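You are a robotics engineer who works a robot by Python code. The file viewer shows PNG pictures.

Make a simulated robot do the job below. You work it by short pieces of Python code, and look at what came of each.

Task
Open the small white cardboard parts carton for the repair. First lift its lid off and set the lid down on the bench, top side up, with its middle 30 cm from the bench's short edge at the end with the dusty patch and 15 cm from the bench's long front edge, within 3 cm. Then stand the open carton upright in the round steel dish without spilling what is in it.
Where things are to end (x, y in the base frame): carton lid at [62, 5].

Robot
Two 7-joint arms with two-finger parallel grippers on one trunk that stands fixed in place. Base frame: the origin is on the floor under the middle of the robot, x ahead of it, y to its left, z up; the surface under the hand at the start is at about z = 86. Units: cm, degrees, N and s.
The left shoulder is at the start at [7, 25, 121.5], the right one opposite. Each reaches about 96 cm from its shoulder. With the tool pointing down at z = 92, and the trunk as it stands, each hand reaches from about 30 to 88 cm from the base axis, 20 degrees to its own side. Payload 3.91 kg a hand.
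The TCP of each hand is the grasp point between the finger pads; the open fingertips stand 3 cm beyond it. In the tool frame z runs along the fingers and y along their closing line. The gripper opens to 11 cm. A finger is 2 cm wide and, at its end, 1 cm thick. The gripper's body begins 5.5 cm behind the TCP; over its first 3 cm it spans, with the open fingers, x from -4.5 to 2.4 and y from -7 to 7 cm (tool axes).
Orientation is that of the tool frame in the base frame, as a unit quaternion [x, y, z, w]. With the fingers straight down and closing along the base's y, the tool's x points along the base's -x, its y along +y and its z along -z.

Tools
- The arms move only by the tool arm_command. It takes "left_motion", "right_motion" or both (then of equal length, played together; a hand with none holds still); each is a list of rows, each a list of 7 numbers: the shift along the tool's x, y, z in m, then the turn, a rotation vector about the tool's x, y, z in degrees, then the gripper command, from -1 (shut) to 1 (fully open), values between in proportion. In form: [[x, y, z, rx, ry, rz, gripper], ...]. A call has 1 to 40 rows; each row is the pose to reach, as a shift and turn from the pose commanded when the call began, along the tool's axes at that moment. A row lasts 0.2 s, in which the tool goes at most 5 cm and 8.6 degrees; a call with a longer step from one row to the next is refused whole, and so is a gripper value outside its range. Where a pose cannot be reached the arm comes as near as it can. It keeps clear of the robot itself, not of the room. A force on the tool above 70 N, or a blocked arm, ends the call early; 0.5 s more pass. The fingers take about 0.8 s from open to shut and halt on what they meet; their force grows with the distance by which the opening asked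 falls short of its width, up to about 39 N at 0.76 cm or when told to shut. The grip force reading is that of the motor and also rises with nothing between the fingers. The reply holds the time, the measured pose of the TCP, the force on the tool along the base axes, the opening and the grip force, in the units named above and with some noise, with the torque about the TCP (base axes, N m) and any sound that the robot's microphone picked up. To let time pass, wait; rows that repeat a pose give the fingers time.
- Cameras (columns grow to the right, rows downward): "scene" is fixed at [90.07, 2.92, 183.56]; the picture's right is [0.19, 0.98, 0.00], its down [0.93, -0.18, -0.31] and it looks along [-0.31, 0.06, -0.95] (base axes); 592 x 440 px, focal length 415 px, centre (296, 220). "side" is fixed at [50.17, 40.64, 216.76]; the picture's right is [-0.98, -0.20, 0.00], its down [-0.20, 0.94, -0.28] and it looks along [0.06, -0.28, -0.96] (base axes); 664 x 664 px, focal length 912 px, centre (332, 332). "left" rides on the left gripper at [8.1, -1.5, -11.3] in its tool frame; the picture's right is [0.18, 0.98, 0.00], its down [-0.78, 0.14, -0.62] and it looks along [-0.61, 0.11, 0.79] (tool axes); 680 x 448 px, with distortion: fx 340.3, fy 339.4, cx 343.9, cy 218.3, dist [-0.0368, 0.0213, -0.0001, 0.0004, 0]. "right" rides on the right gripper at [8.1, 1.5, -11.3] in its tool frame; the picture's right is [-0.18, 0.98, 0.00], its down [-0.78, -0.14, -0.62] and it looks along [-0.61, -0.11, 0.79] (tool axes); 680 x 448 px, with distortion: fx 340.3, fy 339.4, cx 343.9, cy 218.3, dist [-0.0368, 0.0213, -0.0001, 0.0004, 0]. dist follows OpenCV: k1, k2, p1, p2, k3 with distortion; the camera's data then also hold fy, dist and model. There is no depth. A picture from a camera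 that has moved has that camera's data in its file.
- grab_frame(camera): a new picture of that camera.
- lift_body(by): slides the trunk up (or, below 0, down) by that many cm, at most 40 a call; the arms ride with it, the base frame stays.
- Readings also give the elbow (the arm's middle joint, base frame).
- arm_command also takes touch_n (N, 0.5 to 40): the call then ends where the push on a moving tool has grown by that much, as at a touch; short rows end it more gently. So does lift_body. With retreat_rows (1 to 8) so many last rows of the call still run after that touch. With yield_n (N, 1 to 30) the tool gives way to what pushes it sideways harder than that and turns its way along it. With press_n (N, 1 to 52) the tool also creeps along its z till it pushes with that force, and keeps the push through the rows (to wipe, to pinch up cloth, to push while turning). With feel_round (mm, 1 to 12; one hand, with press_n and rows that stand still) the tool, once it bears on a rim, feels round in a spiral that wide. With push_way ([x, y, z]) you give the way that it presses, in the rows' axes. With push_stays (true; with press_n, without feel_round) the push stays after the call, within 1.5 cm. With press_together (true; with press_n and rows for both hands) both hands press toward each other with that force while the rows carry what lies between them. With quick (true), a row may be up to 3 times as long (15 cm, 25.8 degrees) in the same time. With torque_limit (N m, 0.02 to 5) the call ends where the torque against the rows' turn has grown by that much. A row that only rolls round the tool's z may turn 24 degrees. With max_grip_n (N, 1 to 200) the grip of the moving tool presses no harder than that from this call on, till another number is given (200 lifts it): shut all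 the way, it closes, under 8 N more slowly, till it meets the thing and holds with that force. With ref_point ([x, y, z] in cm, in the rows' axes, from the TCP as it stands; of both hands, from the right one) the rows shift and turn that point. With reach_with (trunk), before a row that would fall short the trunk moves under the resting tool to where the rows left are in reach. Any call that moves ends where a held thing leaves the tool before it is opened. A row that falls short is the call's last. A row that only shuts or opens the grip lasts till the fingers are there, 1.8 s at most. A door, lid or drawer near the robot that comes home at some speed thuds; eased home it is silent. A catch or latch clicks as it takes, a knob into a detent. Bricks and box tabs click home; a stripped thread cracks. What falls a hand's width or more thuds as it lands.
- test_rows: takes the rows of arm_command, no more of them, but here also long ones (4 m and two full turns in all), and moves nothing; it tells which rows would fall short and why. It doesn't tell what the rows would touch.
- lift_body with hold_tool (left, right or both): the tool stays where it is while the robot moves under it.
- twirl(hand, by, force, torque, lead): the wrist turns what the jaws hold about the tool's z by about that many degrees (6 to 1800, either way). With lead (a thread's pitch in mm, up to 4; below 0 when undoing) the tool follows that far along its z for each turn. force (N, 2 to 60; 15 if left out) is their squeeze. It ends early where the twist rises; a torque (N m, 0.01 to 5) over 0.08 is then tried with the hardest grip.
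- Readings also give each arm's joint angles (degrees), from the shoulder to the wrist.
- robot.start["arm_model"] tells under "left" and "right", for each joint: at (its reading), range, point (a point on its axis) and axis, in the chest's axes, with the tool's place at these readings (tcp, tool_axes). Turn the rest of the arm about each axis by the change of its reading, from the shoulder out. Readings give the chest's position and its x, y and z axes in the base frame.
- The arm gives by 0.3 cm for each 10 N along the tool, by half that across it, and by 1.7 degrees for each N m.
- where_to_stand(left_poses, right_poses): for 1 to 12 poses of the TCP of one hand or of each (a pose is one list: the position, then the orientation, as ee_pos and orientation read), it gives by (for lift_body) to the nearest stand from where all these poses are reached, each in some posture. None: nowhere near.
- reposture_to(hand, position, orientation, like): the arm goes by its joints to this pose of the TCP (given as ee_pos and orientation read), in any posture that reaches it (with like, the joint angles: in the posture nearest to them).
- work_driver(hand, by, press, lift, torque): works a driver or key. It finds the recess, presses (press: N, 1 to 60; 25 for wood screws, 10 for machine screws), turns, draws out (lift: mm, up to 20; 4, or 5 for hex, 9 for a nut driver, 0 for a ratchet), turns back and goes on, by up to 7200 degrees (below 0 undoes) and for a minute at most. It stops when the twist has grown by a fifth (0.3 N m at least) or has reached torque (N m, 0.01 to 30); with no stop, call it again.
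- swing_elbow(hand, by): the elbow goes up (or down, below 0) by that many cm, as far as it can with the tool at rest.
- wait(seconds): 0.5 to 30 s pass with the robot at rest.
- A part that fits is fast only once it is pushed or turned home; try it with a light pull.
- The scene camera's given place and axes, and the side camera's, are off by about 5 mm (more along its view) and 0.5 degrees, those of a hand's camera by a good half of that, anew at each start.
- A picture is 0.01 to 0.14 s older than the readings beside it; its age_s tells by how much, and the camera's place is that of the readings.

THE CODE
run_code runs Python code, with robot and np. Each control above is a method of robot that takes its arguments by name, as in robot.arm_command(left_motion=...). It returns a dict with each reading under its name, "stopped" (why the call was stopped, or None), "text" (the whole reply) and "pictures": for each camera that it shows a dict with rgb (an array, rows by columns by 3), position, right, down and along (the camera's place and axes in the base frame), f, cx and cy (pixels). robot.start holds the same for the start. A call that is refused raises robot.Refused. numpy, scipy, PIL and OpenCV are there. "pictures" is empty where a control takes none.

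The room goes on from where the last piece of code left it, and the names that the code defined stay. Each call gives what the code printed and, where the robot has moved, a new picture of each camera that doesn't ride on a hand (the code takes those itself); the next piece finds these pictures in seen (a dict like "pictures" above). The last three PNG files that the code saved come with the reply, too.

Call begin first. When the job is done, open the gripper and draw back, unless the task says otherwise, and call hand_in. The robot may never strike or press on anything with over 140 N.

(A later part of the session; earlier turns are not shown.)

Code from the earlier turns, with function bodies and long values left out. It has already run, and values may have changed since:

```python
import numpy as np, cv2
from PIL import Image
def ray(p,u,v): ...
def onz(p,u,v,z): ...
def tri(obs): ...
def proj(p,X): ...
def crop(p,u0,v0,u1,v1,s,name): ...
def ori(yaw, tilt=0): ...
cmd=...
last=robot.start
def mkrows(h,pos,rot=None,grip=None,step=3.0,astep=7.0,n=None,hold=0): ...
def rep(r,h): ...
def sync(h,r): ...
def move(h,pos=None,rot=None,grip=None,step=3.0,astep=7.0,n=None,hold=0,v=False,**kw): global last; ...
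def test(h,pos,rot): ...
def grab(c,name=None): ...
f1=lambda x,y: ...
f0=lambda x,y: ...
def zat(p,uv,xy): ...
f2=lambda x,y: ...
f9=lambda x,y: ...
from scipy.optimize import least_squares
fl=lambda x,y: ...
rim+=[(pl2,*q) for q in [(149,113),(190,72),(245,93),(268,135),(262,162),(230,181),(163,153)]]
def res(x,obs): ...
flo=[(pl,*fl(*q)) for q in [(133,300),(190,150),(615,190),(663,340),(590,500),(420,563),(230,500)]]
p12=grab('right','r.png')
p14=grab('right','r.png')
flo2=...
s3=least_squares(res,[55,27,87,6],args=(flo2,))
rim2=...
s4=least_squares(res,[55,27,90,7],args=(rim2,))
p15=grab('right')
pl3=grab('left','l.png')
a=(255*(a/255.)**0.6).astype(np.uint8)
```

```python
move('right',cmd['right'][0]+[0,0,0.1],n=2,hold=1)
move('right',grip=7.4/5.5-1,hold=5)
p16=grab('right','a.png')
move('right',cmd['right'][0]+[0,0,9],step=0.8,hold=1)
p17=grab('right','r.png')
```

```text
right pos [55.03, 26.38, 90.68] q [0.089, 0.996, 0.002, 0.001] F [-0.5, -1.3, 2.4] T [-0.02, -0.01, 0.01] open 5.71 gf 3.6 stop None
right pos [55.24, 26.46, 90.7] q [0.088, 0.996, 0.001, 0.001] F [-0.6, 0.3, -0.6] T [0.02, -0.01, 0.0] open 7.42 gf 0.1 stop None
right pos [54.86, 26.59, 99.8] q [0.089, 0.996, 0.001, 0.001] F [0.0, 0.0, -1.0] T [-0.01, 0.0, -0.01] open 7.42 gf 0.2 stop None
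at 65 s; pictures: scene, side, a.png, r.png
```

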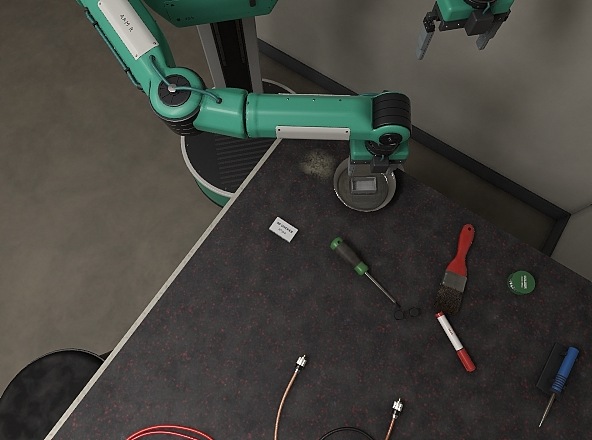

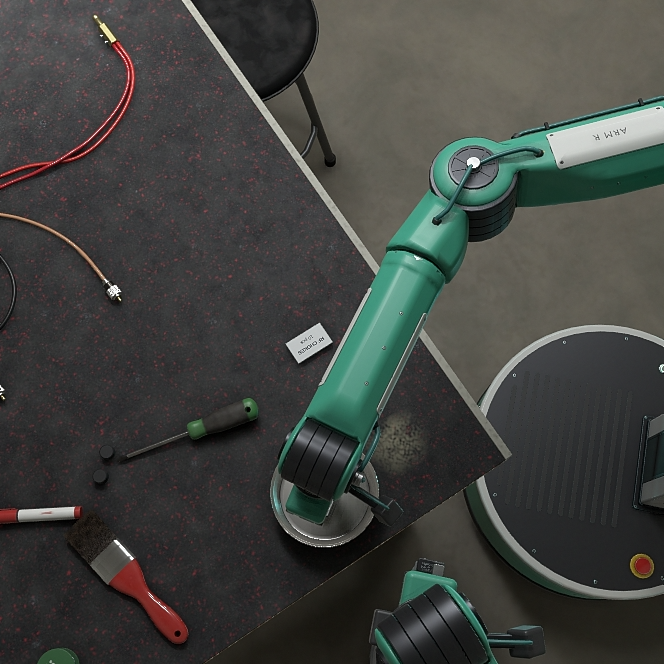

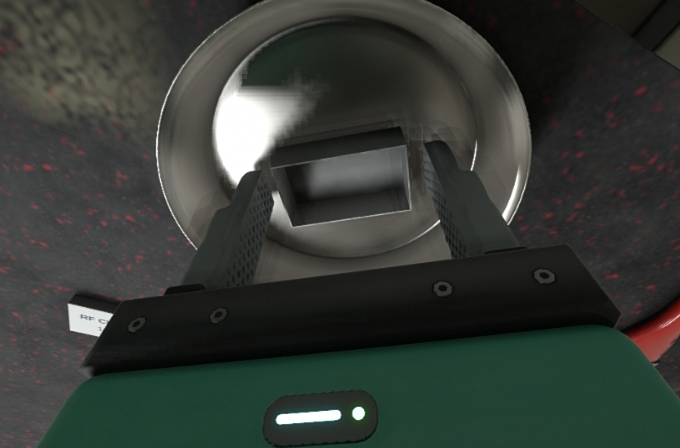

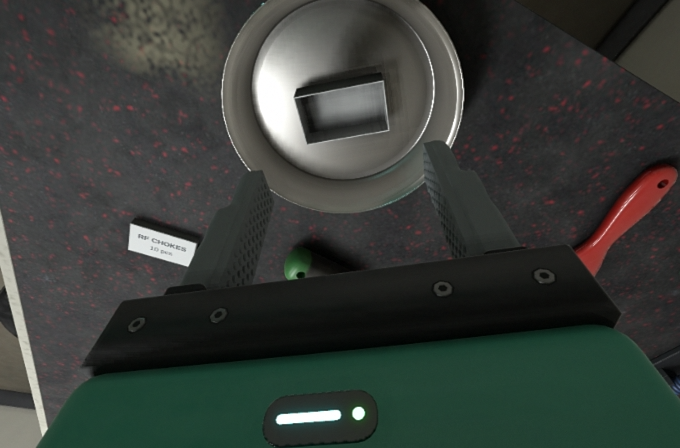

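```python
sync('right',last)
move('right',[58,15,107],ori(-10,0),grip=1,step=2.5)
move('right',[58,-22,112],ori(0,0),step=3,hold=2)
ps=grab('side');pc=grab('scene')
A=onz(ps,512,456,86.03)[:2];B=onz(ps,183,0,86.03)[:2];Cq=onz(ps,205,663,86.03)[:2];L=onz(ps,309,342,86.9)[:2]
d=lambda a,b:abs((b-a)[0]*(L-a)[1]-(b-a)[1]*(L-a)[0])/np.linalg.norm(b-a)
print('lid',L,'from front edge',d(A,B),'from short edge',d(A,Cq))
crop(ps,200,230,420,560,3,'a.png')
```

```text
right pos [58.19, 15.02, 106.81] q [0.083, 0.997, 0.001, 0.001] F [-0.3, -0.4, 0.6] T [-0.01, -0.01, 0.05] open 10.98 gf 0.0 stop None
right pos [58.4, -21.92, 111.94] q [-0.003, 1.0, 0.001, 0.003] F [0.2, -0.5, 0.8] T [-0.01, 0.03, 0.03] open 10.98 gf 0.1 stop None
lid [61.04114175  5.21115837] from front edge 15.105599736263535 from short edge 30.030978362726366
at 70 s; pictures: scene, side, a.png
```

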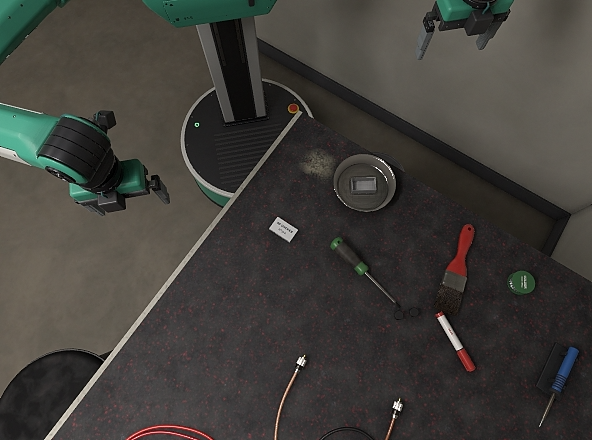

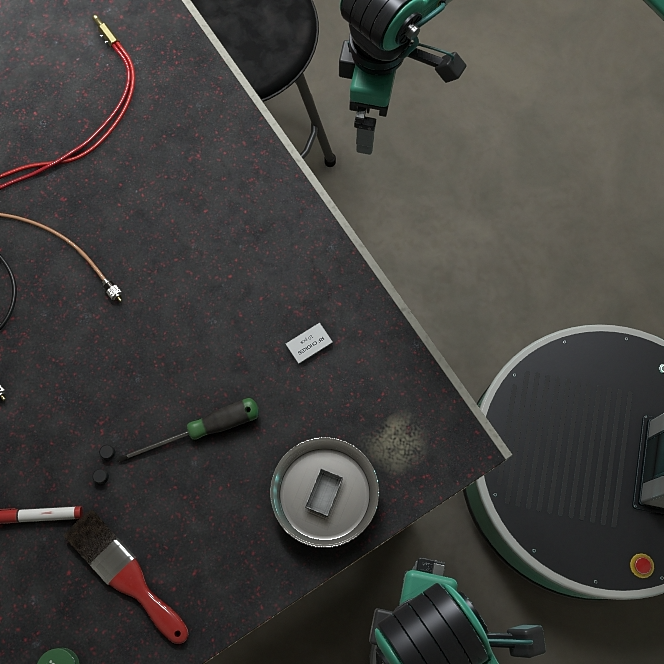

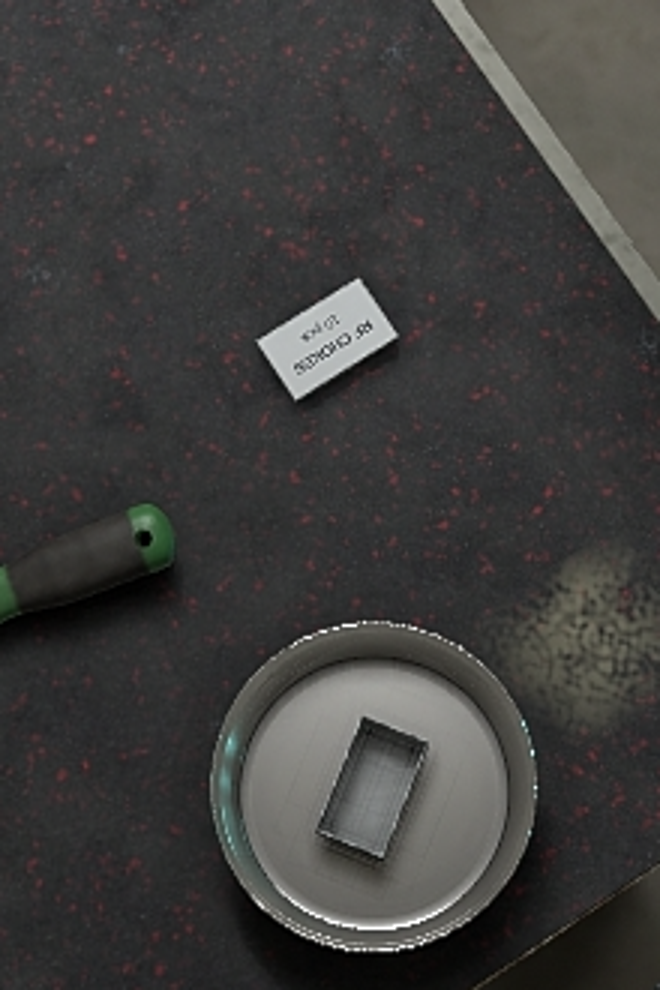

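Request:
hand_in()

```text
Handed in.
```

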